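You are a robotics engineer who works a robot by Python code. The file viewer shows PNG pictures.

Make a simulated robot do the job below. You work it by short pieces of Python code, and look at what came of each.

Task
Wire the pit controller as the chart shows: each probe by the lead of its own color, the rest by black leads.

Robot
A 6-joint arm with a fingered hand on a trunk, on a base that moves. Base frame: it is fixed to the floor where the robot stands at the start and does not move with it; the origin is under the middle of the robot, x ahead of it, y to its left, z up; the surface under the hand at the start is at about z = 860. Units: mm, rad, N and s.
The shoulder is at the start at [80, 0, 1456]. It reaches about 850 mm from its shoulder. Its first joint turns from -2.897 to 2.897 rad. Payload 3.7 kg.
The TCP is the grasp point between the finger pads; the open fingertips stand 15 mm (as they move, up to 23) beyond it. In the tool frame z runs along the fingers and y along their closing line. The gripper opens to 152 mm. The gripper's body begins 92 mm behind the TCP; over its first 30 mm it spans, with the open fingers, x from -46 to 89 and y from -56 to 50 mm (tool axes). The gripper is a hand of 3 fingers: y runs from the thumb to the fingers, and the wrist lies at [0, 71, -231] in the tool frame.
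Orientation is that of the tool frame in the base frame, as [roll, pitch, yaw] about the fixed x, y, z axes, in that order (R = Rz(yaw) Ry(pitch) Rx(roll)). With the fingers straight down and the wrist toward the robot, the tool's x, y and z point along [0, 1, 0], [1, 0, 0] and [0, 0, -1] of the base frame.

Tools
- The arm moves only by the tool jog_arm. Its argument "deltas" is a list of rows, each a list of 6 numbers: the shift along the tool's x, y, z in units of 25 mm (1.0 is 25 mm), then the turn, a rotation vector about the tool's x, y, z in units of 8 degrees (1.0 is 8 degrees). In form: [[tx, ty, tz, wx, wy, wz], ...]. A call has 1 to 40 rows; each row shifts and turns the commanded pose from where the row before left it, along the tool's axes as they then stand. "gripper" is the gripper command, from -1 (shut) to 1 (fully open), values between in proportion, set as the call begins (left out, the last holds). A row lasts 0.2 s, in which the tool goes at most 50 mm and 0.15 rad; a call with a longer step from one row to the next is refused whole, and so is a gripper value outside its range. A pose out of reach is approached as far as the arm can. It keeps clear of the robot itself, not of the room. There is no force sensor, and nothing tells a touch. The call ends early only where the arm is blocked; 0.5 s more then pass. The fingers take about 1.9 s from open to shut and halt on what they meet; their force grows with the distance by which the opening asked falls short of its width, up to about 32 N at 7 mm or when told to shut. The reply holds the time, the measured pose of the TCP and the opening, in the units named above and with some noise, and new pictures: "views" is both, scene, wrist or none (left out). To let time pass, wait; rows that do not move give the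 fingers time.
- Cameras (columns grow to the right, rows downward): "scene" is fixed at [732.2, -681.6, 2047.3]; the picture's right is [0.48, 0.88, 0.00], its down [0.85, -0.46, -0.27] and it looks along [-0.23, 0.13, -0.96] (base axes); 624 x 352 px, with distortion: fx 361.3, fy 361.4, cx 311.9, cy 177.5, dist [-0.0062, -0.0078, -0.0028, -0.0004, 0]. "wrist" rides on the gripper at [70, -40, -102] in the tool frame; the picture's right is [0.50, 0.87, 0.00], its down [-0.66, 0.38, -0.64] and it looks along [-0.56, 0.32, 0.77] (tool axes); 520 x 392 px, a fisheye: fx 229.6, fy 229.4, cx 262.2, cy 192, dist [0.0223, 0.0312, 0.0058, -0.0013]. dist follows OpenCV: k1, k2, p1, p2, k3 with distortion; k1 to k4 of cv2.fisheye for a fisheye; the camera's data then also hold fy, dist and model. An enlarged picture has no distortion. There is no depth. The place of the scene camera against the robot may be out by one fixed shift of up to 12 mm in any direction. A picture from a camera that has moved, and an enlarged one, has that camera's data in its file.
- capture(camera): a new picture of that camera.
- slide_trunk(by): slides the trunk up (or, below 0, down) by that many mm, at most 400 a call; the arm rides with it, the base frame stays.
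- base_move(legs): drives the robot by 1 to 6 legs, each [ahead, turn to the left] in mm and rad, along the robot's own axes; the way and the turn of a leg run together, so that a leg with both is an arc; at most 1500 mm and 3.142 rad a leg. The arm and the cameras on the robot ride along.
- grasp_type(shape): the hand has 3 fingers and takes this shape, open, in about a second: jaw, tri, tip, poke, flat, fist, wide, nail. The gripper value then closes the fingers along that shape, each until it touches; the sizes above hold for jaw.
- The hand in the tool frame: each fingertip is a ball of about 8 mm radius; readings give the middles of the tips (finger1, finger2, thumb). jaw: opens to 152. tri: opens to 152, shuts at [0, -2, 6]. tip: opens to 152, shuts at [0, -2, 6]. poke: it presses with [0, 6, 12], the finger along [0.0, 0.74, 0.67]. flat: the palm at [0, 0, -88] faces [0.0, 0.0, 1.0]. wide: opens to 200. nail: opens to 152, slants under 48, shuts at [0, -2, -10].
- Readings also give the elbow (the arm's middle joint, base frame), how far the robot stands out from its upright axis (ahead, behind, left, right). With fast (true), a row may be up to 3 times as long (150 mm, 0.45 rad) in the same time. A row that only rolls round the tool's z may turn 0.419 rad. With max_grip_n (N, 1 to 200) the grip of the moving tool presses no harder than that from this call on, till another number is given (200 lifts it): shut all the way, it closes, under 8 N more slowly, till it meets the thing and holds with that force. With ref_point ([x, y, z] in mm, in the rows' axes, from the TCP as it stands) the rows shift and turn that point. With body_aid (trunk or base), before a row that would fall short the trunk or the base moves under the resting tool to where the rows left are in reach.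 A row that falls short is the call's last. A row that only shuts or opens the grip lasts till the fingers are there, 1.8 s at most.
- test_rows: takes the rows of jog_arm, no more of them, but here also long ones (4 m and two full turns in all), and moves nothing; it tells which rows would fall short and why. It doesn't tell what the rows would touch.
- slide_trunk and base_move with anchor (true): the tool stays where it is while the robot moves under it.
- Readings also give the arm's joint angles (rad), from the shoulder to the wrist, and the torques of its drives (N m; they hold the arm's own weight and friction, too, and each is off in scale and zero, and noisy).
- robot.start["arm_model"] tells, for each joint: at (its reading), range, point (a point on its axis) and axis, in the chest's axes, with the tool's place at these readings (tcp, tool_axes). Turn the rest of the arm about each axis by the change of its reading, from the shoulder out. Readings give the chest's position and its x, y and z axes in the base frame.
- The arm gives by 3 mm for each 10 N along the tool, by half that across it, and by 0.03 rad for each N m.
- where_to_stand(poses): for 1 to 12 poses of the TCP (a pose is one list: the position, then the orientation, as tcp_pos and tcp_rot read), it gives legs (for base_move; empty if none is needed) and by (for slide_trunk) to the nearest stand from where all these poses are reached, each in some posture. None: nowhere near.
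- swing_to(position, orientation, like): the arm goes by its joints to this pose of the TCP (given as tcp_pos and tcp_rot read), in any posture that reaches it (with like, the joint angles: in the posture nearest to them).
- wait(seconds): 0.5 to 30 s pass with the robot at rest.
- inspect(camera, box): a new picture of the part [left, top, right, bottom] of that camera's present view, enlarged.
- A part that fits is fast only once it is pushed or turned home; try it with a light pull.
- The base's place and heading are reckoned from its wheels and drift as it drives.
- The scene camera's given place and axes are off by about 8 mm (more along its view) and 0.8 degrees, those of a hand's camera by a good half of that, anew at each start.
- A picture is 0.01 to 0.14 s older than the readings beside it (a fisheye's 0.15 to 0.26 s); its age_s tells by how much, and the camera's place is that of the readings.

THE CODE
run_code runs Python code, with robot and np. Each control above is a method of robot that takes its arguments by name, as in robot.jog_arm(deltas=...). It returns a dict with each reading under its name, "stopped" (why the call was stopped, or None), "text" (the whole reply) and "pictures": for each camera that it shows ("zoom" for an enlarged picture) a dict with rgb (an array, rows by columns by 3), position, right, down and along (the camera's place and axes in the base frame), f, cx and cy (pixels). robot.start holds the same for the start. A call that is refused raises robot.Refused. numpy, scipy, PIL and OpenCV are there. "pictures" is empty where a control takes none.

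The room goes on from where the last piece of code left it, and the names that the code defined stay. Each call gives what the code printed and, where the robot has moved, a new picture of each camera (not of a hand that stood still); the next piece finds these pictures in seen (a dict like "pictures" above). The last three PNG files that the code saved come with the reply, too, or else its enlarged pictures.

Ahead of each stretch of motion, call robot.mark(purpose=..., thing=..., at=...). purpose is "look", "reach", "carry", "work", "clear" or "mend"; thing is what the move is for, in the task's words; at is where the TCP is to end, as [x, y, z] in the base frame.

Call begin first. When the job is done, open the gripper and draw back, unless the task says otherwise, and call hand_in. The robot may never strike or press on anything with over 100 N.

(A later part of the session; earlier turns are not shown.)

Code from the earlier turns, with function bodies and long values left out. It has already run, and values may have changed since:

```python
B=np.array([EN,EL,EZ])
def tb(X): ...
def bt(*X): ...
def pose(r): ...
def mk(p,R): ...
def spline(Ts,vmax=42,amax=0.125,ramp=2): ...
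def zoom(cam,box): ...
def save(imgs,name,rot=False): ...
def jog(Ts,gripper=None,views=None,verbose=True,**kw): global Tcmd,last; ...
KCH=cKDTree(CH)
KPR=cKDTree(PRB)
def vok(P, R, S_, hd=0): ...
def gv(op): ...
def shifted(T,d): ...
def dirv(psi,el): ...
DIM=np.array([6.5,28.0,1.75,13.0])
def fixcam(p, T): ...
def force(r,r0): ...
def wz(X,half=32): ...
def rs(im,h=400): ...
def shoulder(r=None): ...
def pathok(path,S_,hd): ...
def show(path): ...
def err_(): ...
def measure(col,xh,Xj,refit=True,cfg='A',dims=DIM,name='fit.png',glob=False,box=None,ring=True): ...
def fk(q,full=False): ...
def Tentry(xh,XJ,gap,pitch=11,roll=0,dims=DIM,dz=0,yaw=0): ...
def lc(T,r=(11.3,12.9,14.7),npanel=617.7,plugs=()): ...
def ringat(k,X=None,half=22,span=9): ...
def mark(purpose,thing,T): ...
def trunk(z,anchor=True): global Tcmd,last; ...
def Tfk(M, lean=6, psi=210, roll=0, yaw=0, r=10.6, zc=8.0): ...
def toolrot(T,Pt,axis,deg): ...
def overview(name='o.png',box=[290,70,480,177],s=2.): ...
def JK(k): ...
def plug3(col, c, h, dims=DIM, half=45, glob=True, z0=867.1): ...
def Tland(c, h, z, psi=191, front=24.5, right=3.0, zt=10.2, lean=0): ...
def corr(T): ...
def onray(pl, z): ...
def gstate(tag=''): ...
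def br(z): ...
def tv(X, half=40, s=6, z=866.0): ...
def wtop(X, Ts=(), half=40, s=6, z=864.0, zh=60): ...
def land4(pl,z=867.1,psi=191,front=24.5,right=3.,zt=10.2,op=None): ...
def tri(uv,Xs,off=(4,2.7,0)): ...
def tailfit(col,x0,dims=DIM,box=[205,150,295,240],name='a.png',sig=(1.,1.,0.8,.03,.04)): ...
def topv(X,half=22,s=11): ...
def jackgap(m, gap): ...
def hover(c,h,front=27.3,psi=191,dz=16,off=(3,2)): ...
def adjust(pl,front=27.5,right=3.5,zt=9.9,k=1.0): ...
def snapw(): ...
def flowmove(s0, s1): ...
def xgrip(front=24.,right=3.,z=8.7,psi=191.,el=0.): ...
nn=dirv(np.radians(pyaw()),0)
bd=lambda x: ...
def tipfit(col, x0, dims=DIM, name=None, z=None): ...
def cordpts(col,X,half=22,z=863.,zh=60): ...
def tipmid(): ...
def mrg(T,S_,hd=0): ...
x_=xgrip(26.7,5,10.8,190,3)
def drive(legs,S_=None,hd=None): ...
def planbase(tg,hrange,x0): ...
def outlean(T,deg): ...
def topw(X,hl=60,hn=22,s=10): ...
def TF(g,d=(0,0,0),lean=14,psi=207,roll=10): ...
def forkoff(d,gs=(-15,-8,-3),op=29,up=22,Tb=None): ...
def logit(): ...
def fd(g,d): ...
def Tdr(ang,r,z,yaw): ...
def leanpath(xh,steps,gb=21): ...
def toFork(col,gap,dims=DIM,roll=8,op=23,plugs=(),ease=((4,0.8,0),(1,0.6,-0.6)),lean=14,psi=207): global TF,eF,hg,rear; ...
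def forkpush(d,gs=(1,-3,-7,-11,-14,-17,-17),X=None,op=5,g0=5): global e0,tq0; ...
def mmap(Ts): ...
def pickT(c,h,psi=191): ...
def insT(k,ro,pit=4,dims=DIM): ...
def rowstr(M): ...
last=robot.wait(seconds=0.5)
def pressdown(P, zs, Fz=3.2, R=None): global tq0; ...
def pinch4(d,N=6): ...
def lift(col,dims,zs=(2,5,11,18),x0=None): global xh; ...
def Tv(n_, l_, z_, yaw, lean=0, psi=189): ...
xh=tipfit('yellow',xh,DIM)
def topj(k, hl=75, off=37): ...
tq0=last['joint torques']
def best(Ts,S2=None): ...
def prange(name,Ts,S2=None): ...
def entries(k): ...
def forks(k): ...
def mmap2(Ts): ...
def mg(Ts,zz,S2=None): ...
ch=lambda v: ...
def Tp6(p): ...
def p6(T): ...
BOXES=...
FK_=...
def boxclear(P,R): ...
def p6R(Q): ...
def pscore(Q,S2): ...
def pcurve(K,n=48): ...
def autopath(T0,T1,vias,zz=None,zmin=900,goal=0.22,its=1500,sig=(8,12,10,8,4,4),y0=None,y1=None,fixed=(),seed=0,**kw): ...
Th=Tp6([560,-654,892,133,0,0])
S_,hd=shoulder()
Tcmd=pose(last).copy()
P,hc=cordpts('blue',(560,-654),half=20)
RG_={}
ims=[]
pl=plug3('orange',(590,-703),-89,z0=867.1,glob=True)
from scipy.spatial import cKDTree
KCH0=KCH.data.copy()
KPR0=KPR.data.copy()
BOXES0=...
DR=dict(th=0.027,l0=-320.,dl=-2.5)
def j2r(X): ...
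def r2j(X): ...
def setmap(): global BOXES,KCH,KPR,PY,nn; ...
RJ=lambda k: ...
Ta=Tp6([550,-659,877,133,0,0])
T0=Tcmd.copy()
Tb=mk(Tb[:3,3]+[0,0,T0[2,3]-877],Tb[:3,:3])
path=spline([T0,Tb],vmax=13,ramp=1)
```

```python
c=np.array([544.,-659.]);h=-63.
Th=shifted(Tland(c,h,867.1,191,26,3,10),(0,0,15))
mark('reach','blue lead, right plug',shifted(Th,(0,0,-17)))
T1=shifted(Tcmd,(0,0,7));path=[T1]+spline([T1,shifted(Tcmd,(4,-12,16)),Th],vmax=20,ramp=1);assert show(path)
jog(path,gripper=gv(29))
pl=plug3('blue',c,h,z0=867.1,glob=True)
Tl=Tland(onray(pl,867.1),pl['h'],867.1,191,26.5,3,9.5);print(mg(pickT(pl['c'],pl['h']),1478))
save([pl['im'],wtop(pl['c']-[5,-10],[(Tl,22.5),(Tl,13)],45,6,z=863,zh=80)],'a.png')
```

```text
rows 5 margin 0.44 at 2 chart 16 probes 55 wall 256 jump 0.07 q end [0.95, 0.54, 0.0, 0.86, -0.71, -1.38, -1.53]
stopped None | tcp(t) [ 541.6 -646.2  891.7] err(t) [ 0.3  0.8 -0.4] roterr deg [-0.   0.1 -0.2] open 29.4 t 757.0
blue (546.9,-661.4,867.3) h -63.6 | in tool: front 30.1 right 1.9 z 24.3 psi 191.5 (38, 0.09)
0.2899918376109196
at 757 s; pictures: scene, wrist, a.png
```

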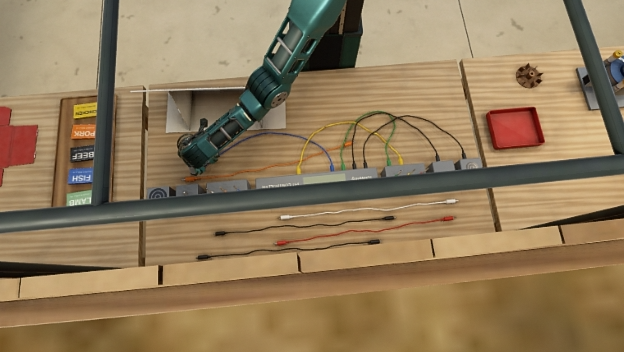

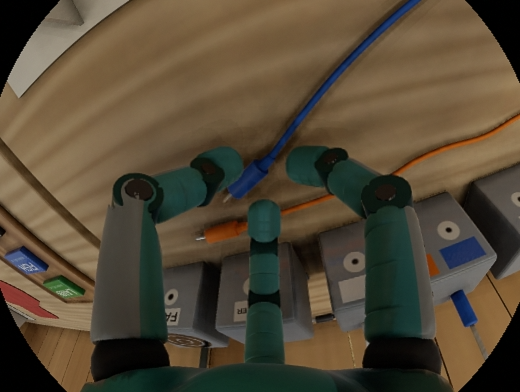

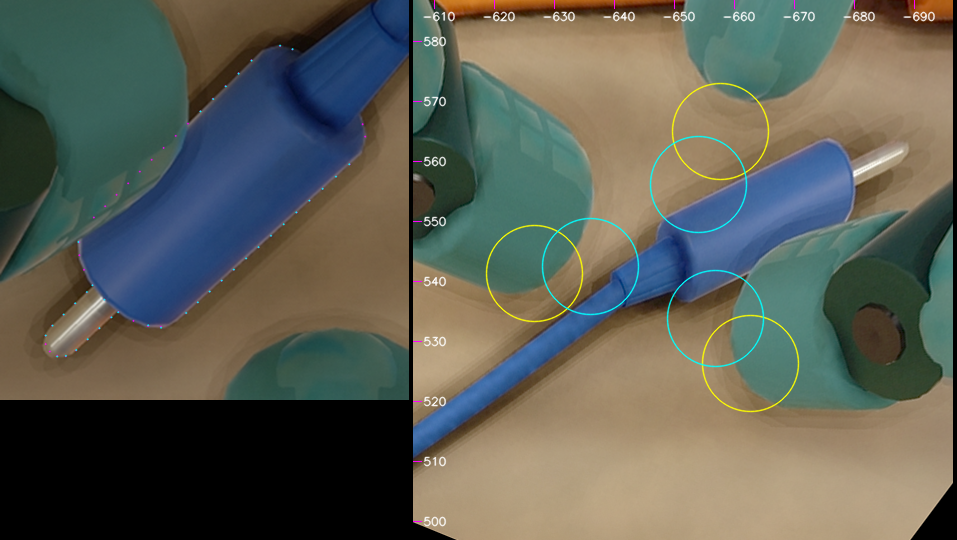

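```python
tq0=last['joint torques'];e0=err_()
land4(pl,z=867.0,psi=191,front=25.6,right=3.3,zt=7.6);print(force(last,tq0),err_()-e0)
pl=plug3('blue',onray(pl,867.0),pl['h'],z0=867.0,glob=True);save([pl['im']],'a.png')
```

```text
rows 4 margin 0.29 at 3 chart 25 probes 41 wall 253 jump 0.07 q end [0.95, 0.6, 0.0, 0.67, -0.73, -1.29, -1.44]
stopped None | tcp(t) [ 543.8 -650.9  874.8] err(t) [-0.8 -0.4 -0.2] roterr deg [-0.   0.2  0.2] open 29.5 t 757.9
[-0.6 -1.3 -3.6] [-1.2 -1.2  0.2]
blue (546.2,-661.3,864.8) h -63.6 | in tool: front 24.4 right 2.5 z 9.9 psi 191.3 (43, 0.1)
at 758 s; pictures: scene, wrist, a.png
```

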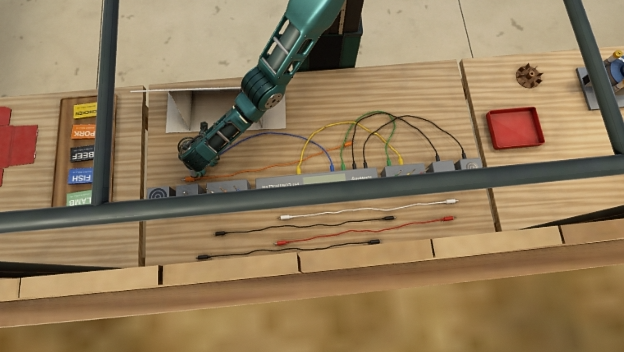

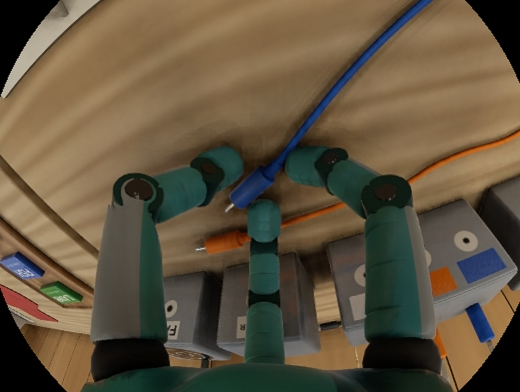

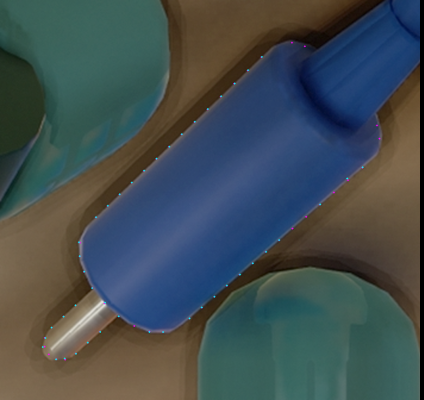

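```python
a_=dirv(np.radians(pl['h']),0);l_=np.array([-a_[1],a_[0],0])
jog([shifted(Tcmd,-a_*1.2+l_*0.4+[0,0,-1.3])],verbose=False);print(force(last,tq0),err_()-e0)
pl=plug3('blue',onray(pl,866.0),pl['h'],z0=866.0,glob=False)
if pl['Ft'][2]<9.4:
    pinch4([0,0,0.3]);XJ=RJ('blue');mark('carry','blue lead, right plug',Tentry(x_,XJ,0,4,0,DIM));lift('blue',DIM)
else: save([pl['im']],'a.png')
```

```text
[ 0.1 -0.6 -6.4] [-1.1 -2.5  1.2]
blue (545.9,-661.2,866.0) h -63.6 | in tool: front 24.2 right 2.6 z 8.5 psi 191.3 (39, 0.1)
shut open 19.9 tips [[10.0, 5.7, 2.6], [-11.5, 6.1, 4.3], [-0.2, -17.1, 4.7]] d23 25.8 z 875.8 err 1.8
[-0.7 -0.8 -2.6]
rows 4 margin 0.31 at 0 chart 25 probes 41 wall 253 jump 0.05 q end [0.95, 0.56, 0.0, 0.82, -0.71, -1.37, -1.51]
up open 17.8 tips [[9.0, 4.3, 3.1], [-8.7, 5.0, 4.0], [0.3, -15.8, 5.8]] d23 22.7 z 893.2 err 1.2
front 25.4 right 5.9 z 10.3 psi 187.3 el 1.2 (21, 0.39) tip [-37.3 -10.7  10.6]
at 761 s; pictures: scene, wrist, b.png, a.png
```

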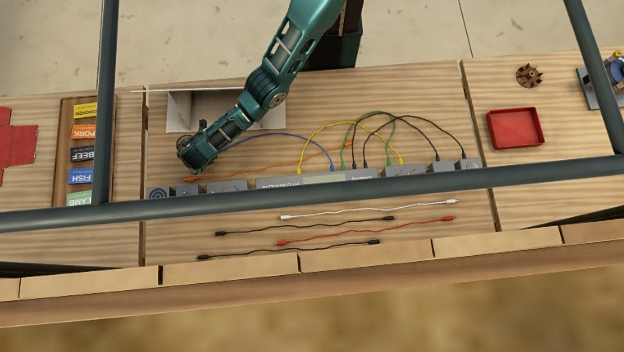

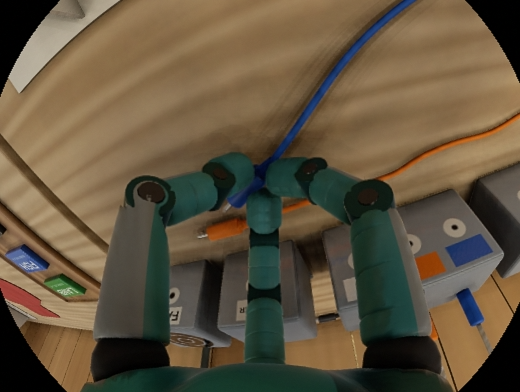

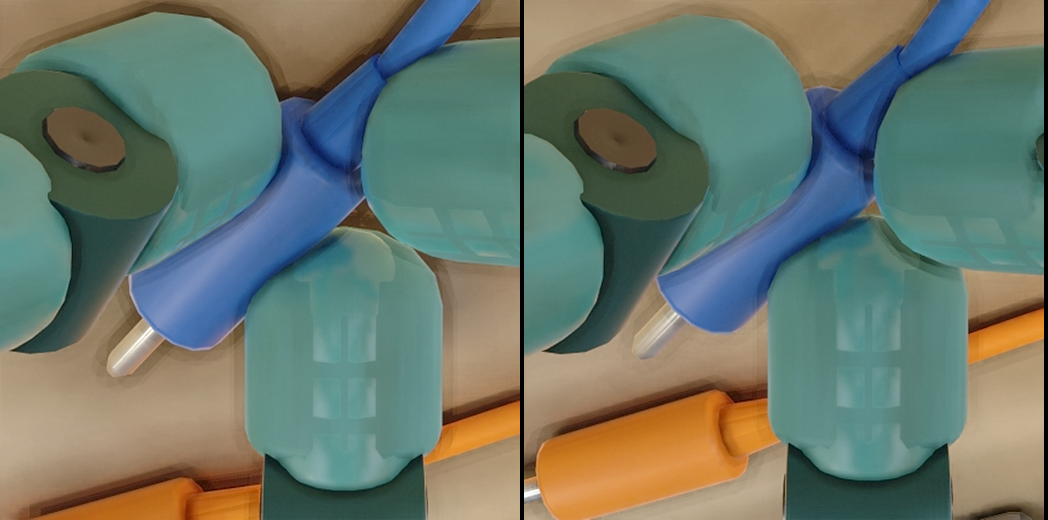

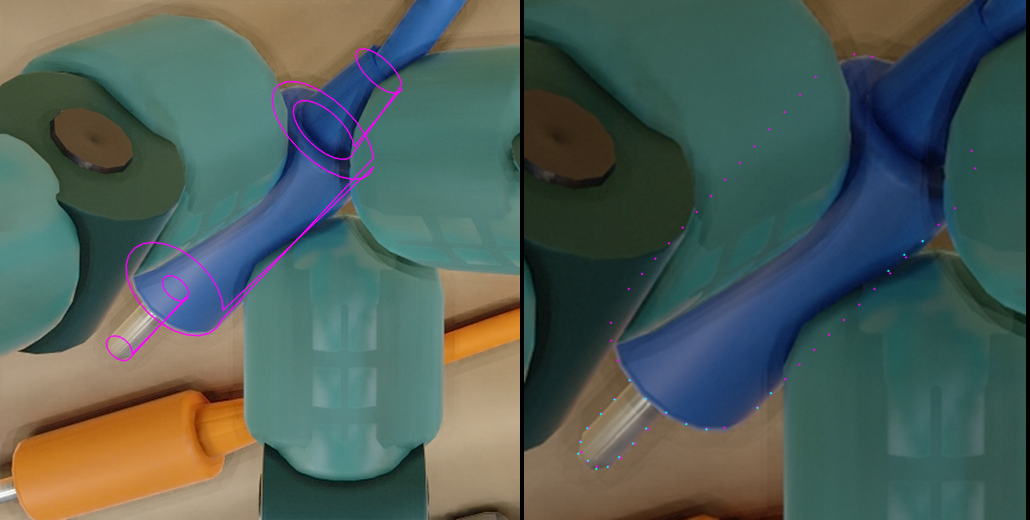

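```python
RR=(10,10,15.8)
def insset(xh,XJ,ro,pit,dims,lean=12,yaw=0.):
    T1=Tentry(xh,XJ,-2.5,pit,ro,dims,yaw=yaw);Gt=xh[:3]-dirv(*xh[3:5])*19.5;ax=np.cross(dirv(xh[3],0),[0,0,1.])
    sg=1 if tb(toolrot(T1,Gt,ax,5)[:3,2])[0]>tb(T1[:3,2])[0] else -1
    return [Tentry(xh,XJ,9,pit,ro,dims,yaw=yaw),T1,shifted(toolrot(T1,Gt,ax,sg*lean),(4.5,0,0))]
ZS=np.arange(1478,1270,-20.);print(ZS)
for ro in(10,5,0,-5,-10):
    Ts=insset(xh,XJ,ro,4.5,DIM);print(ro,''.join(ch(mg(Ts,zz)) for zz in ZS),[float(lc(T,r=RR,npanel=XJ[0])[0].round(1)) for T in Ts[1:]])
for psi,le,ro in((207,10,-10),(203,10,-10),(207,10,-18),(203,8,-15),(200,10,-5)):
    Ts=[Tfk(XJ+[-g_,0,0],le,psi,ro,PY) for g_ in(50,32)];print('fork',psi,le,ro,''.join(ch(mg(Ts,zz)) for zz in ZS),lc(Ts[1],r=(10,10,10),npanel=XJ[0])[0])
```

```text
[1478. 1458. 1438. 1418. 1398. 1378. 1358. 1338. 1318. 1298. 1278.]
10 ......12210 [0.3, 5.0]
5 .....012221 [-0.5, 4.5]
0 ....0123322 [-1.8, 3.8]
-5 ..011223322 [-3.1, 3.0]
-10 11222333322 [-4.7, 2.1]
fork 207 10 -10 ........... 9.600000000000001
fork 203 10 -10 ..001100000 7.3999999999999995
fork 207 10 -18 11110000... 7.6000000000000005
fork 203 8 -15 11221111100 3.8999999999999995
fork 200 10 -5 .....011111 7.2
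at 761 s; pictures: none, as the robot has not moved
```

```python
RO=6;Z2=1328.
Tp=Tentry(xh,XJ,9,5,RO,DIM,yaw=0.)
def ridecheck(p,z1,z2): return min(pscore(np.array([np.r_[p[:2],p[2]+zz-z2,p[3:]]]),np.r_[S_[:2],zz])[0] for zz in np.linspace(z1,z2,9))
o=sorted([(ridecheck(np.array([n_,l_,912,y_,le,ro]),1478,Z2)-0.0008*abs(l_+525)-0.002*abs(ro-RO)-0.001*abs(y_-187),n_,l_,y_,le,ro) for n_ in(555,570) for l_ in(-545,-525,-505) for y_ in(165,175,187) for le in(0,6) for ro in(-12,-6,0,6)],reverse=True)
print([(round(float(v[0]),2),*v[1:]) for v in o[:5]])
pm=np.array([o[0][1],o[0][2],912,*o[0][3:]],float);print(ridecheck(pm,1478,Z2))
pathA=autopath(Tcmd,Tp6(pm+[0,0,1478-Z2,0,0,0]),[(570,-620,925,115,0,-5),(580,-570,985,135,0,-12)],vmax=30,amax=0.11,ramp=2)
pathB=autopath(Tp6(pm),Tp,[(pm+p6(Tp))/2],zz=Z2,its=300,vmax=14,amax=0.1,ramp=1)
```

```text
[(0.33, 555, -525, 175, 0, -12), (0.3, 555, -525, 165, 6, -12), (0.3, 555, -525, 165, 0, -12), (0.28, 555, -505, 175, 0, -12), (0.28, 570, -505, 175, 6, -6)]
0.37499341226518984
vias [[570.0, -624.0, 925.0, 134.0, -2.0, 0.0], [605.0, -573.0, 997.0, 146.0, -7.0, -8.0]] ends [0.4 0.4] min 0.22 333333222222222222222222222222222222222222222222333333333443
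vias [[566.0, -524.0, 910.0, 184.0, 1.0, 1.0]] ends [0.4 0.2] min 0.18 333333333333333333333333333333333333333333333333332222222211
at 761 s; pictures: none, as the robot has not moved
```

```python
def boxclear(P,R):
    X=P[:,None]+np.einsum('nij,kj->nki',R,FK_[:,:3]);o=KPR.query(X)[0]-16
    for l0,l1,n0,n1 in BOXES:
        d=np.stack([np.maximum(n0-X[...,0],X[...,0]-n1),np.maximum(l0-X[...,1],X[...,1]-l1),X[...,2]-936.5],-1)
        o=np.minimum(o,np.linalg.norm(np.maximum(d,0),axis=-1)+np.minimum(d.max(-1),0))
    return (o-FK_[:,3]).min(1)
def bclear(path): return boxclear(tb(np.array([T[:3,3] for T in path])),np.array([B@T[:3,:3] for T in path]))
pathA=autopath(Tcmd,Tp6(pm+[0,0,1478-Z2,0,0,0]),[(565,-615,915,125,0,-3),(565,-560,965,145,0,-12)],vmax=30,amax=0.11,ramp=2,its=2500)
print(bclear(pathA).round(0),show(pathA))
print(bclear([Tp6(pm+[0,0,dz,0,0,0]) for dz in range(0,151,25)]).round(0),bclear(insset(xh,XJ,RO,5,DIM)))
```

```text
vias [[589.0, -611.0, 920.0, 101.0, 4.0, -4.0], [590.0, -576.0, 908.0, 100.0, 8.0, -21.0]] ends [0.4 0.4] min 0.20 343333322222222222222222222222222222222222222222233444444443
rows 23 margin 0.24 at 5 chart 14 probes 7 wall 193 jump 0.15 q end [0.69, 0.06, 0.0, 2.18, -0.67, -1.57, -2.45]
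[15. 11.  9.  6.  5.  3.  3.  3.  3.  3.  3.  7.  5.  4.  5.  7. 12. 20. 30. 39. 44. 47. 48.] True
[11. 25. 31. 36. 39. 43. 48.] [  0.7 -10.8 -13.5]
at 761 s; pictures: none, as the robot has not moved
```

```python
def pscore(Q,S2):
    R=B@p6R(Q);m,cc,cp,cw,q=vok(Q[:,:3],R,S2,hd);bc=boxclear(Q[:,:3],R)
    m=np.maximum(m,-0.5);jump=np.r_[0,np.abs(np.diff(q,axis=0)).max(1)]
    return np.minimum.reduce([m,(cc+4)/60,cp/30,cw/40,(bc+6)/60+0.05])-np.maximum(jump-0.5,0)
def show(path):
    S_,hd=shoulder();m,cc,cp,cw,q,j=pathok(path,S_,hd)
    print('rows',len(path),'margin %.2f at %d'%(m.min(),m.argmin()),'chart %.0f probes %.0f wall %.0f jump %.2f'%(cc.min(),cp.min(),cw.min(),j),'q end',np.round(q[-1],2).tolist())
    return m.min()>0.0 and j<1.0 and cc.min()>2
pathA=autopath(Tcmd,Tp6(pm+[0,0,1478-Z2,0,0,0]),[(568,-615,915,125,0,-3),(568,-565,950,140,0,-14)],vmax=28,amax=0.11,ramp=2,its=2500,goal=0.17)
print(bclear(pathA).round(0));assert show(pathA) and bclear(pathA).min()>3
jog(pathA);gstate()
trunk(Z2,anchor=False);Tcmd=pose(last).copy();S_,hd=shoulder()
pathB=spline([Tcmd,shifted(Tp,(-10,0,1)),Tp],vmax=12,amax=0.1,ramp=1);assert show(pathB)
jog(pathB);gstate()
xh=tipfit('blue',xh,DIM)
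m=measure('blue',xh,XJ,refit=False,dims=DIM,box=[185,160,275,250],name='a.png')
save([topj('blue',hl=60,off=0)],'b.png')
```

```text
vias [[582.0, -609.0, 930.0, 120.0, -2.0, -11.0], [578.0, -590.0, 948.0, 120.0, -4.0, -16.0]] ends [0.4 0.4] min 0.17 433222221122222211111111111222111111112222222222223333333443
[11.  4.  5.  2.  5.  8. 11. 20. 24. 31. 38. 45. 48. 48. 48.]
rows 15 margin 0.19 at 5 chart 7 probes 21 wall 207 jump 0.20 q end [0.69, 0.06, 0.0, 2.18, -0.67, -1.57, -2.45]
Traceback (most recent call last):
  File "code499", line 10, in <module>
    print(bclear(pathA).round(0));assert show(pathA) and bclear(pathA).min()>3
                                         ^^^^^^^^^^^^^^^^^^^^^^^^^^^^^^^^^^^^^
AssertionError
at 761 s; pictures: none, as the robot has not moved
```

```python
jog(pathA);gstate()
trunk(Z2,anchor=False);Tcmd=pose(last).copy();S_,hd=shoulder()
pathB=spline([Tcmd,shifted(Tp,(-10,0,1)),Tp],vmax=12,amax=0.1,ramp=1);assert show(pathB)
jog(pathB);gstate()
xh=tipfit('blue',xh,DIM)
m=measure('blue',xh,XJ,refit=False,dims=DIM,box=[185,160,275,250],name='a.png')
save([topj('blue',hl=60,off=0)],'b.png')
```

```text
stopped None | tcp(t) [ 554.1 -523.6 1061.6] err(t) [-0.9  1.4 -0.4] roterr deg [-0.1  0.   0.2] open 18.0 t 764.4
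 open 18.0 tips [[9.0, 4.3, 3.1], [-9.5, 4.7, 3.8], [0.3, -15.8, 5.8]] d23 22.8 z 1061.6 err -0.4
trunk [ 350.7 -216.4 1329.6] stopped None tool moved [  -0.    -0.4 -148.2]
rows 6 margin 0.33 at 4 chart 24 probes 39 wall 288 jump 0.12 q end [0.88, 0.19, 0.0, 2.08, -0.2, -1.68, -2.66]
stopped None | tcp(t) [ 578.3 -520.6  906.4] err(t) [ 1.2 -1.1 -0.9] roterr deg [ 0.2  0.  -0.2] open 16.3 t 768.5
 open 16.3 tips [[8.1, 4.6, 3.0], [-9.5, 4.7, 3.8], [-0.9, -15.3, 5.5]] d23 21.8 z 906.4 err -0.9
front 25.9 right 5.6 z 10.6 psi 188.6 el 0.5 (22, 0.28) tip [-37.6 -11.3  10.7]
front [-24.8  -9.4  10.6] psi 188.6 el 0.5 tip [-37.6 -11.3  10.7] (20, 0.34)
jack [ 625.3 -527.2  902. ] (42, 30, 0.27) tip-jack [-7.4  0.7 -2.7] plug yaw -2.2 pitch 5.6
at 768 s; pictures: scene, wrist, a.png, b.png
```

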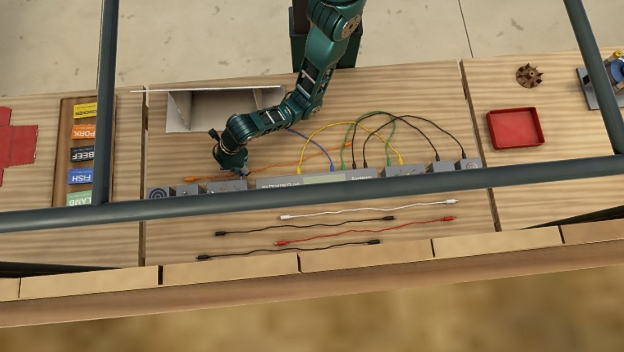

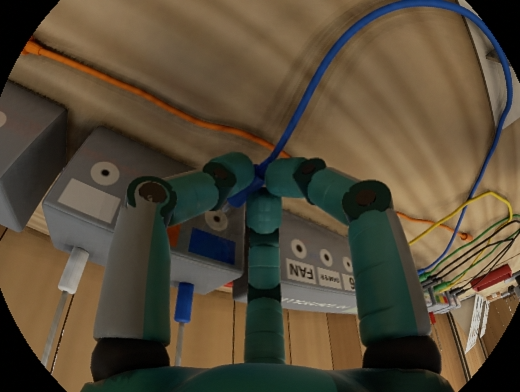

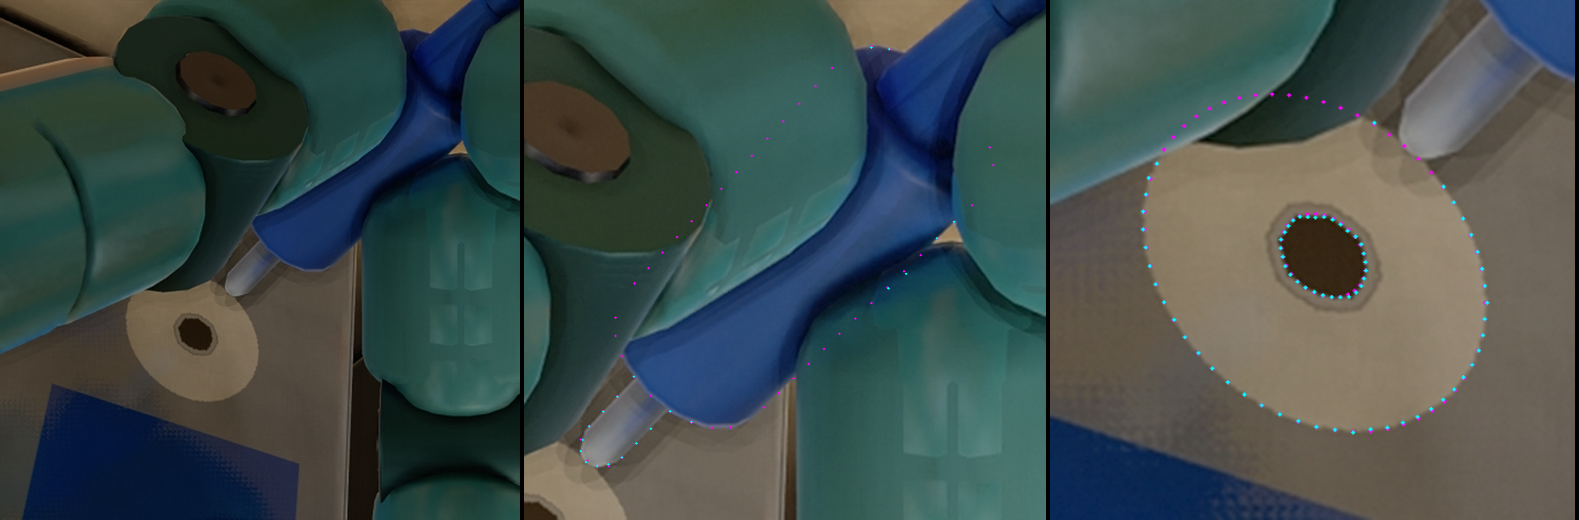

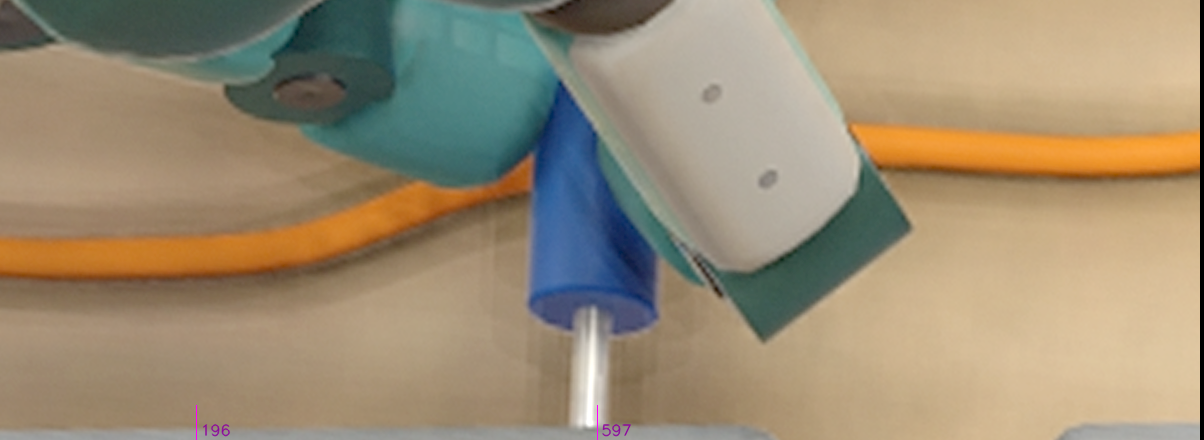

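```python
def tj(k): return topv(JK(k)+[-27,2,0])
def enter(col,k,gap,dims,pit,yaw,RR,gs=((2.4,0),(0.8,0),(-1,0),(-3,0.3),(-4.4,0.6)),plugs=(),thing=None):
    global XJ,m,tq0,e0
    XJ=jackgap(m,gap);Tq=Tcmd.copy();Pt=xh[:3]+dirv(*xh[3:5])*dims[3]
    Ts=[corr(Tentry(xh,XJ,g,pit,RO,dims,yaw=yaw)) for g in((gap+3.5)/2,3.5)];assert show(Ts)
    mark('work',thing,Tentry(xh,XJ,-dims[3],pit,RO,dims))
    jog(Ts,verbose=False);tip0=m['tip'];i0=tj(k)
    m=measure(col,xh,XJ,refit=False,dims=dims,box=[195,165,275,245],name='b.png')
    g2=0.5*3.5+0.5*(gap-(m['tip']-tip0)@nn);print('gap now %.1f'%g2);XJ=jackgap(m,g2)
    if np.abs((m['tip']-XJ)[1:]).max()>2.5: save([i0],'a.png');print('OFF');return
    tq0=last['joint torques'];e0=err_()
    Ts=[corr(Tentry(xh,XJ+[0,0,dz],g,pit,RO,dims,yaw=yaw)) for g,dz in gs];assert show(Ts)
    jog(Ts,verbose=False)
    print('F',force(last,tq0),'err',err_()-e0,lc(pose(last),r=RR,npanel=XJ[0],plugs=plugs));gstate()
    save([br(zoom('wrist',[195,160,275,240]))[:484],i0,tj(k)],'a.png')
enter('blue','blue',8.4,DIM,4.3,0.2,RR,thing='blue lead plug in the blue probe')
```

```text
ray [ 0.8  0.3 -0.6] jack [ 626.3 -526.8  901.3] tip-jack [-8.4  0.3 -2. ]
rows 2 margin 0.31 at 0 chart 24 probes 31 wall 281 jump 0.01 q end [0.86, 0.21, 0.0, 2.06, -0.21, -1.69, -2.69]
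front [-24.8  -9.4  10.6] psi 188.6 el 0.5 tip [-37.6 -11.3  10.7] (19, 0.25)
jack [ 623.2 -525.2  903.3] (36, 25, 0.3) tip-jack [-2.6  0.2 -0.7] plug yaw -0.2 pitch 4.2
gap now 4.6
ray [ 0.7  0.4 -0.6] jack [ 625.2 -524.2  901.6] tip-jack [-4.6 -0.8  1. ]
rows 5 margin 0.32 at 0 chart 25 probes 23 wall 272 jump 0.00 q end [0.84, 0.22, 0.0, 2.04, -0.22, -1.68, -2.67]
F [ 4.6 -0.9 -1.1] err [-1.1 -1.2 -2.9] [-1.1 31.7]
 open 16.2 tips [[8.1, 4.6, 3.0], [-9.5, 4.7, 3.8], [-0.9, -15.3, 5.5]] d23 21.8 z 907.3 err -2.3
at 771 s; pictures: scene, wrist, b.png, a.png
```

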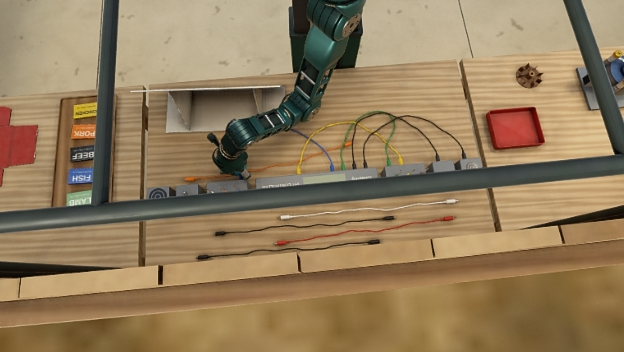

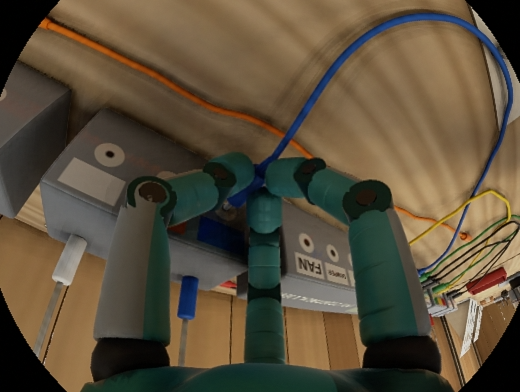

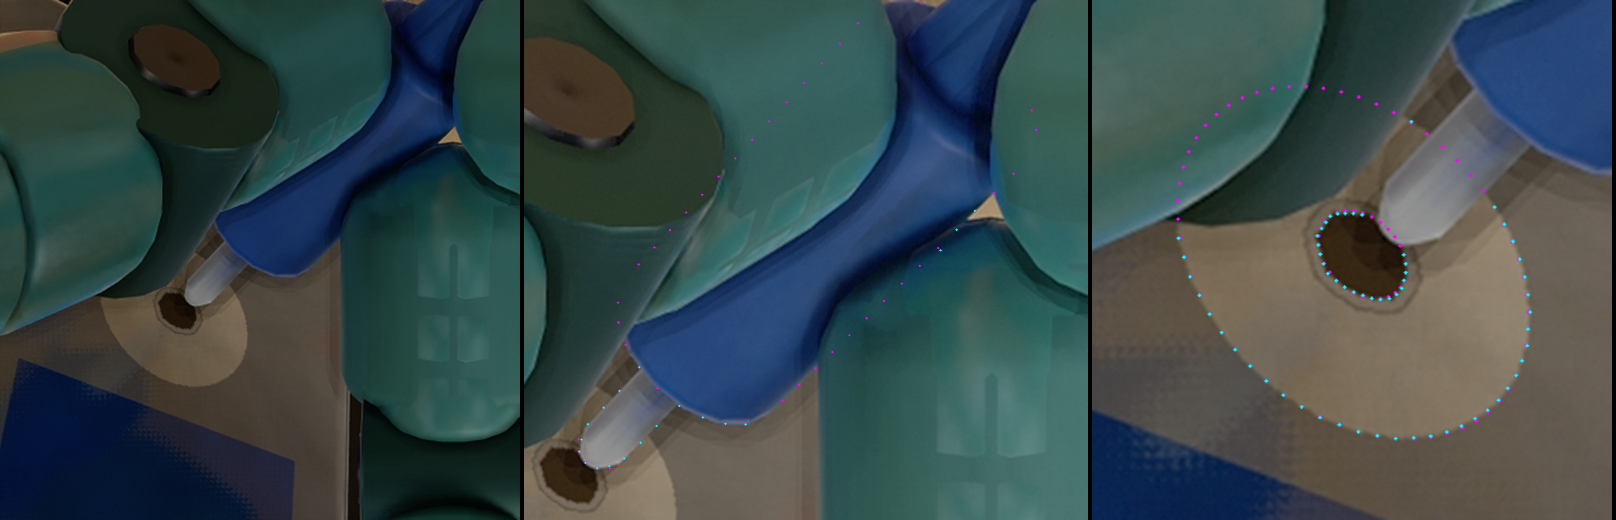

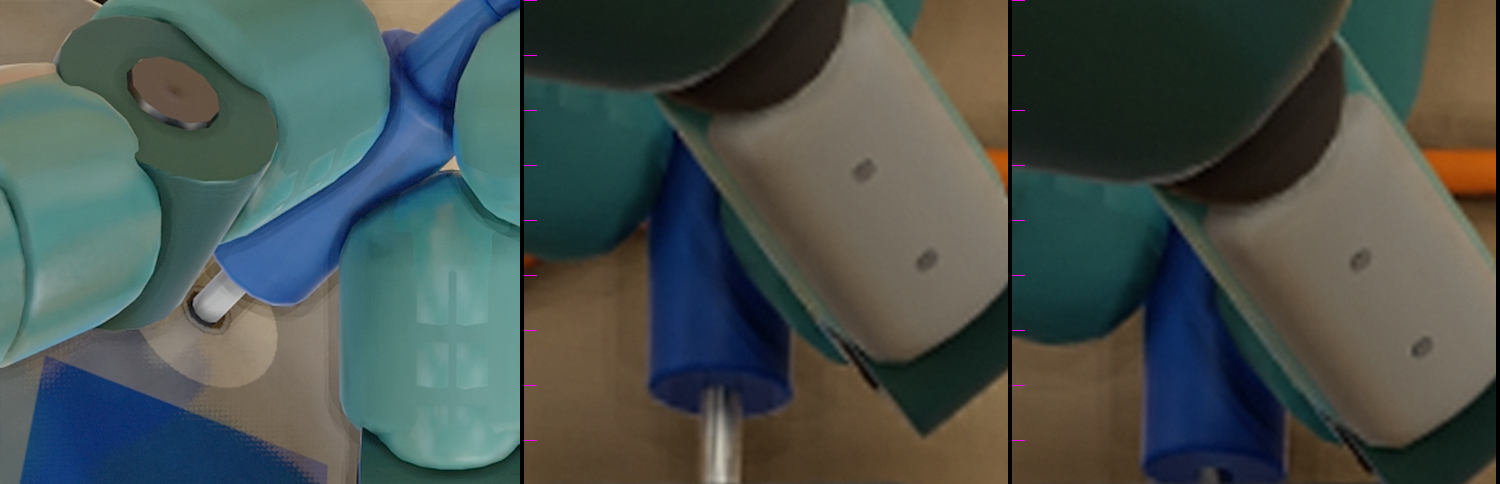

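```python
def tj(k): return topv(JK(k)+[-26-0.012*JK(k)[1]*0.6,1,0])
def leanpush(k,steps=((3,0.3,0,0.3),(6,1.3,0,0.7),(9,3,0,1.2),(11,5,0,1.8),(12,6.8,0,2.3),(12,7.8,0,2.6),(12,7.8,0,2.6)),N=7,gb=19.5,plugs=()):
    path=leanpath(xh,steps,gb=gb);assert show(path)
    jog(path,gripper=gv(7.5),max_grip_n=N,verbose=False)
    print('F',force(last,tq0),'err',err_()-e0,lc(pose(last),r=RR,npanel=XJ[0],plugs=plugs));gstate()
    save([br(zoom('wrist',[195,160,275,240]))[:484],tj(k)],'a.png')
leanpush('blue')
ZS=np.arange(1400,1290,-18.);print(ZS)
for psi,le,ro in((207,10,-10),(203,10,-10),(207,10,-18),(203,8,-15),(200,10,-5),(203,12,-5),(203,14,-15)):
    Ts=[Tfk(XJ+[-g_,0,0],le,psi,ro,PY) for g_ in(52,32)];print('fork',psi,le,ro,''.join(ch(mg(Ts,zz)) for zz in ZS),lc(Ts[1],r=(10,10,10),npanel=XJ[0])[0])
```

```text
rows 7 margin 0.35 at 0 chart 22 probes 29 wall 278 jump 0.05 q end [0.94, 0.14, 0.0, 2.11, -0.04, -1.55, -2.6]
F [ 7.  -1.1 -2.1] err [-1.7 -1.8 -0.2] [ 3.1 34.7]
 open 16.1 tips [[8.5, 5.4, 2.8], [-7.8, 3.9, 3.0], [0.0, -15.1, 5.7]] d23 20.7 z 910.9 err 0.4
[1400. 1382. 1364. 1346. 1328. 1310. 1292.]
fork 207 10 -10 ....... 10.0
fork 203 10 -10 1000000 7.8999999999999995
fork 207 10 -18 0000... 7.8999999999999995
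fork 203 8 -15 1111100 4.3999999999999995
fork 200 10 -5 .011111 7.7
fork 203 12 -5 ...0000 10.7
fork 203 14 -15 0000000 10.100000000000001
at 773 s; pictures: scene, wrist, a.png
```

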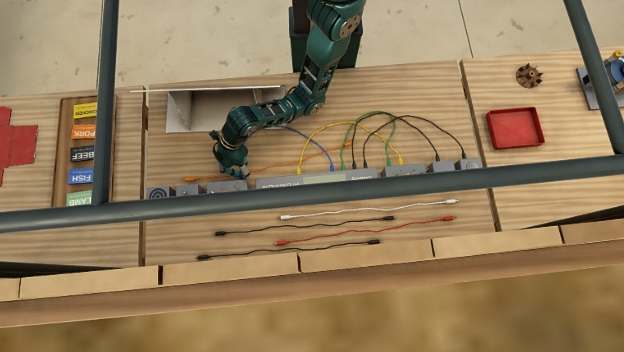

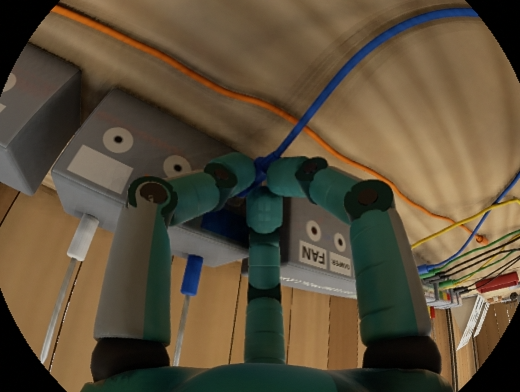

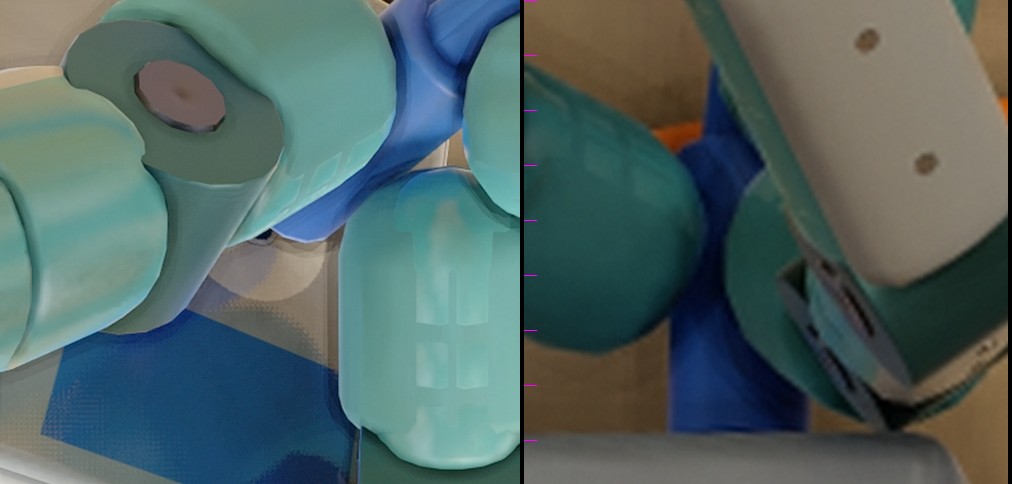

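```python
from scipy.optimize import nnls
def Jt(q,hdg):
    T,pts,axs=fk(np.array(q,float),True);Jv=np.cross(axs,T[:3,3]-pts)/1000;c_,s_=np.cos(np.radians(hdg)),np.sin(np.radians(hdg))
    return Jv@np.array([[c_,s_,0],[-s_,c_,0],[0,0,1]])
dat=[([-0.24,0.57,0,1.11,-0.22,-0.97,-2.38],-41.8,(26.1,0.5,0.8),(-14.9,1.9,-7.8)),([-0.24,0.55,0,1.12,-0.22,-0.97,-2.38],-41.8,(20.3,-0.7,1.3),(-10.8,1.4,-4.6)),
([-0.63,0.38,0,1.17,-0.48,-0.99,-1.89],-41.8,(32.3,-1.4,-2.4),(-20.1,0.4,-3.7)),([-0.63,0.38,0,1.17,-0.48,-0.99,-1.89],-41.8,(39.5,-2.5,-2.3),(-25.2,0.4,-5.0)),([-0.63,0.38,0,1.17,-0.48,-0.99,-1.89],-41.8,(23.9,2.7,-2.9),(-14.6,-1,-0.7)),
([-0.67,-0.08,0,1.77,-0.59,-1.3,-1.66],-24.5,(18.6,0.7,-3),(-12.3,-1.8,-2.6)),([-0.67,-0.08,0,1.77,-0.59,-1.3,-1.66],-24.5,(25.1,-0.9,-5.4),(-14.1,-0.9,-1.4)),([-0.57,0.34,0,1.19,-0.56,-0.99,-1.49],-41.8,(24.8,-2.9,-5.6),(-14.9,2,-4.9))]
A_=[];b_=[]
for q,hg_,F,e in dat:
    J=Jt(q,hg_);A_.append((J*(J@np.array(F))[:,None]).T*1000);b_.append(-np.array(e))
A_=np.vstack(A_);b_=np.concatenate(b_);reg=np.array([[1,-1,0,0,0,0],[0,1,-1,0,0,0],[0,0,0,1,-1,0],[0,0,0,0,1,-1]])*np.array([2000,1500,500,500])[:,None]
KI=nnls(np.vstack([A_,reg]),np.r_[b_,0,0,0,0])[0];print('k',(1/np.maximum(KI,1e-6)).round(0),'res',(A_@KI-b_).reshape(-1,3).round(1).tolist())
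def comp(T=None):
    S2,h2=shoulder();q=last['joint angles'] if T is None else pathok([T],S2,h2)[4][0];J=Jt(q,h2);return 1000*J.T@(KI[:,None]*J)
for q,hg_,F,e in dat[::2]: J=Jt(q,hg_);print((1000*J.T@(KI[:,None]*J))[:,0].round(2).tolist(),np.round(1000*J.T@(KI[:,None]*J)[:,0],2)*100)
print('here',(comp()*100).round(0))
toFork('blue',6.2,roll=-12,op=23,ease=((1.2,0.5,-0.5),(0.5,0.5,-0.8)),lean=9,psi=203)
save([tj('blue')],'b.png');print((comp()*100).round(0))
```

```text
k [1000000. 1000000. 1000000.     173.      83.     102.] res [[0.7, 0.8, -1.3], [1.6, 0.1, 0.5], [-1.9, 3.8, 3.4], [-2.9, 4.4, 3.7], [-1.0, 2.7, 4.5], [-2.6, 1.2, 0.8], [-1.6, 2.5, 3.1], [-3.7, 4.4, 0.9]]
[0.59, -0.05, 0.25] [59. -5. 25.]
[0.58, 0.12, 0.23] [58. 12. 23.]
[0.58, 0.12, 0.23] [58. 12. 23.]
[0.55, 0.15, 0.2] [55. 15. 20.]
here [[ 43. -12.  17.]
 [-12.  55. -15.]
 [ 17. -15.   9.]]
rows 9 margin 0.07 at 8 chart 17 probes 34 wall 283 jump 0.07 q end [0.86, -0.05, -0.0, 2.25, -0.15, -1.25, -2.93]
[[-2.7 -2.   1.2  6.8 11.1 15.  18.1 20.1 20.9]
 [31.8 32.6 32.8 32.8 32.6 32.2 31.7 31.  30.6]]
stopped None | tcp(t) [ 567.3 -522.9  907.1] err(t) [-1.4  0.4 -0.1] roterr deg [-0.1 -0.1  0.1] open 21.8 t 776.5
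hole [ 624.8 -524.1  900.2] gap 8.2 yaw 1.9 pitch 5.4 rear [ 588.8 -525.3  896.8] (23, 0.13)
pair vs rear face: axial -10.7 left 0.6 up 5.1 pair [ 577.6 -525.   901. ]
[ 625.2 -524.2  901.6] [ 577.4 -524.6  903.3]
[[ 47.  -5.  18.]
 [ -5.  45. -26.]
 [ 18. -26.  19.]]
at 776 s; pictures: scene, wrist, a.png, b.png
```

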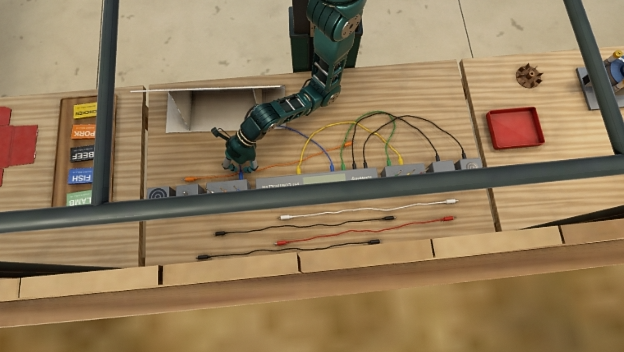

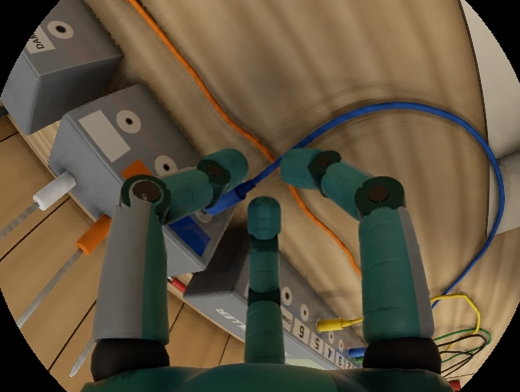

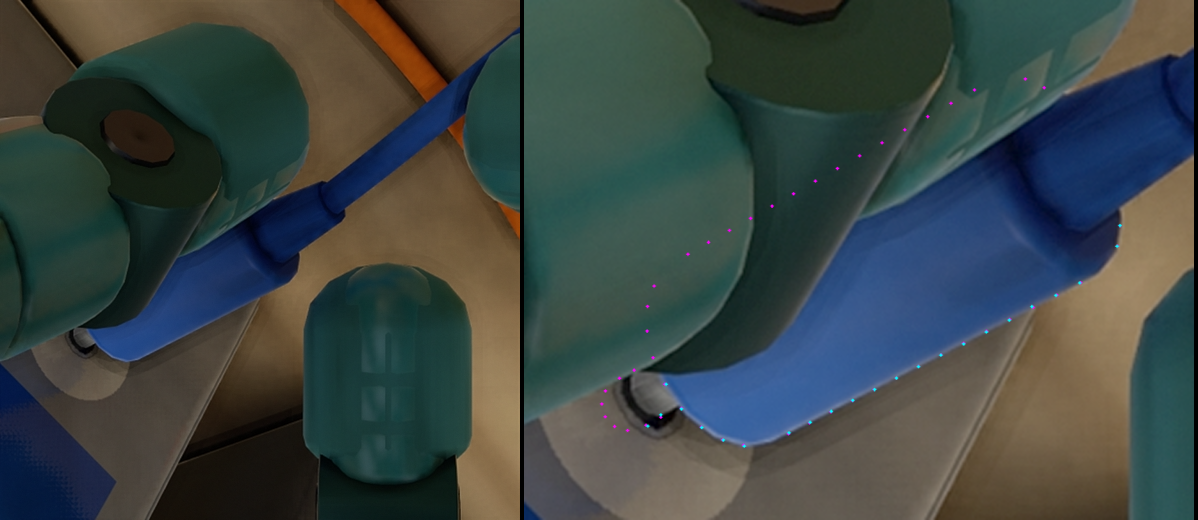

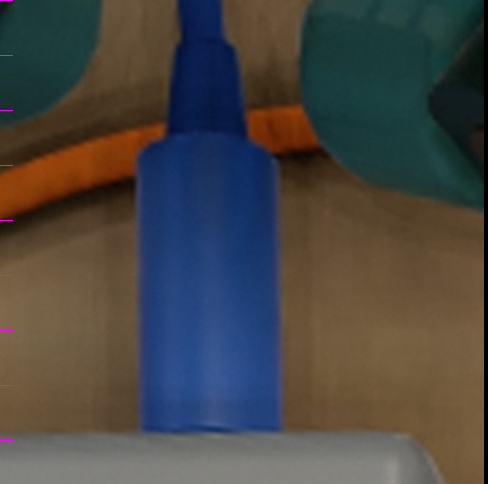

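```python
d=np.array([0,-0.3,-5.6])
forkpush(d,(1,-3,-7,-11,-15,-18,-19,-19),g0=4)
save([tj('blue')],'a.png')
```

```text
[[7.7, 3.7, 4.1], [-8.9, 4.7, 4.0], [-0.3, -10.7, 4.8]] 777.5
rows 8 margin 0.10 at 0 chart 29 probes 28 wall 274 jump 0.01 q end [0.78, -0.0, -0.0, 2.19, -0.21, -1.26, -2.86]
F [20.7 -2.2  0.3] err [-10.9   1.5  -1.7] tips [ 579.8 -526.1  897.6] [ 591.1 -524.6  899.3] [[8.4, 5.1, 5.7], [-7.6, 5.8, 5.7], [0.1, -10.8, 6.4]] 779.6
at 780 s; pictures: scene, wrist, a.png
```

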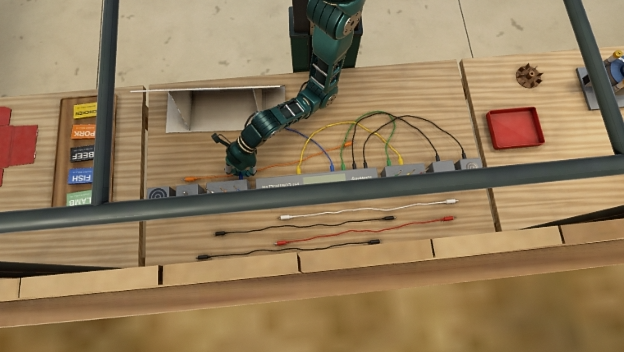

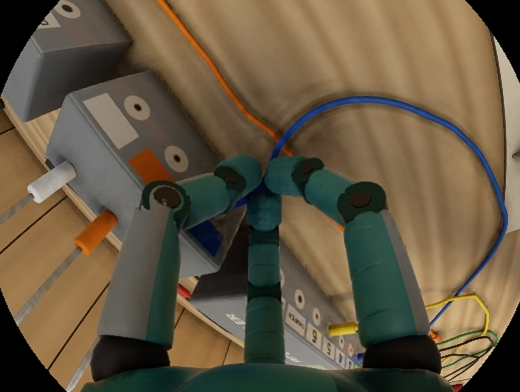

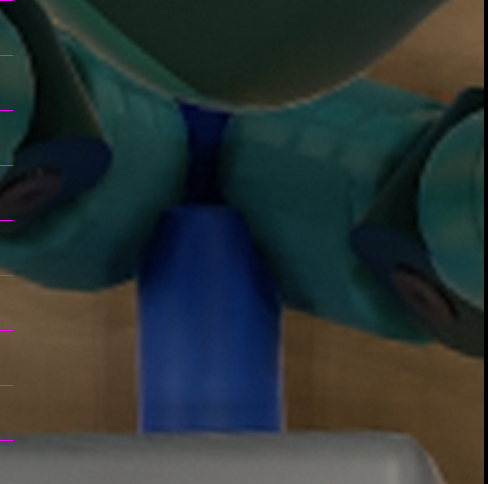

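```python
Tb=Tp6([565,-526,935,190,6,-10]);mark('clear','blue lead plug in the blue probe',Tb)
jog([TF(g,fd(g,d)) for g in(-14,-9,-6)],gripper=gv(5),verbose=False)
path=[TF(-5,d+[0,0,2]),TF(-3,d+[0,0,2.5])]+spline([TF(-3,d+[0,0,2.5]),TF(3,d+[0,0,7]),Tb],vmax=13,ramp=1);assert show(path)
jog(path,gripper=gv(24))
save([tj('blue'),rs(br(wz(XJ+[-8,0,0],24)),484)],'a.png')
save([wtop((530,-480),[],190,2.0,z=863,zh=195),tv((530,-440),300,1.27)],'b.png')
overview('o.png',box=[150,70,400,200],s=2.2)
```

```text
rows 6 margin 0.09 at 2 chart 28 probes 41 wall 288 jump 0.11 q end [0.8, 0.06, 0.0, 2.28, -0.36, -1.51, -2.71]
stopped None | tcp(t) [ 565.7 -525.7  936. ] err(t) [0.7 0.3 1. ] roterr deg [ 0.1  0.  -0. ] open 24.2 t 782.2
at 782 s; pictures: scene, wrist, a.png, b.png, o.png
```

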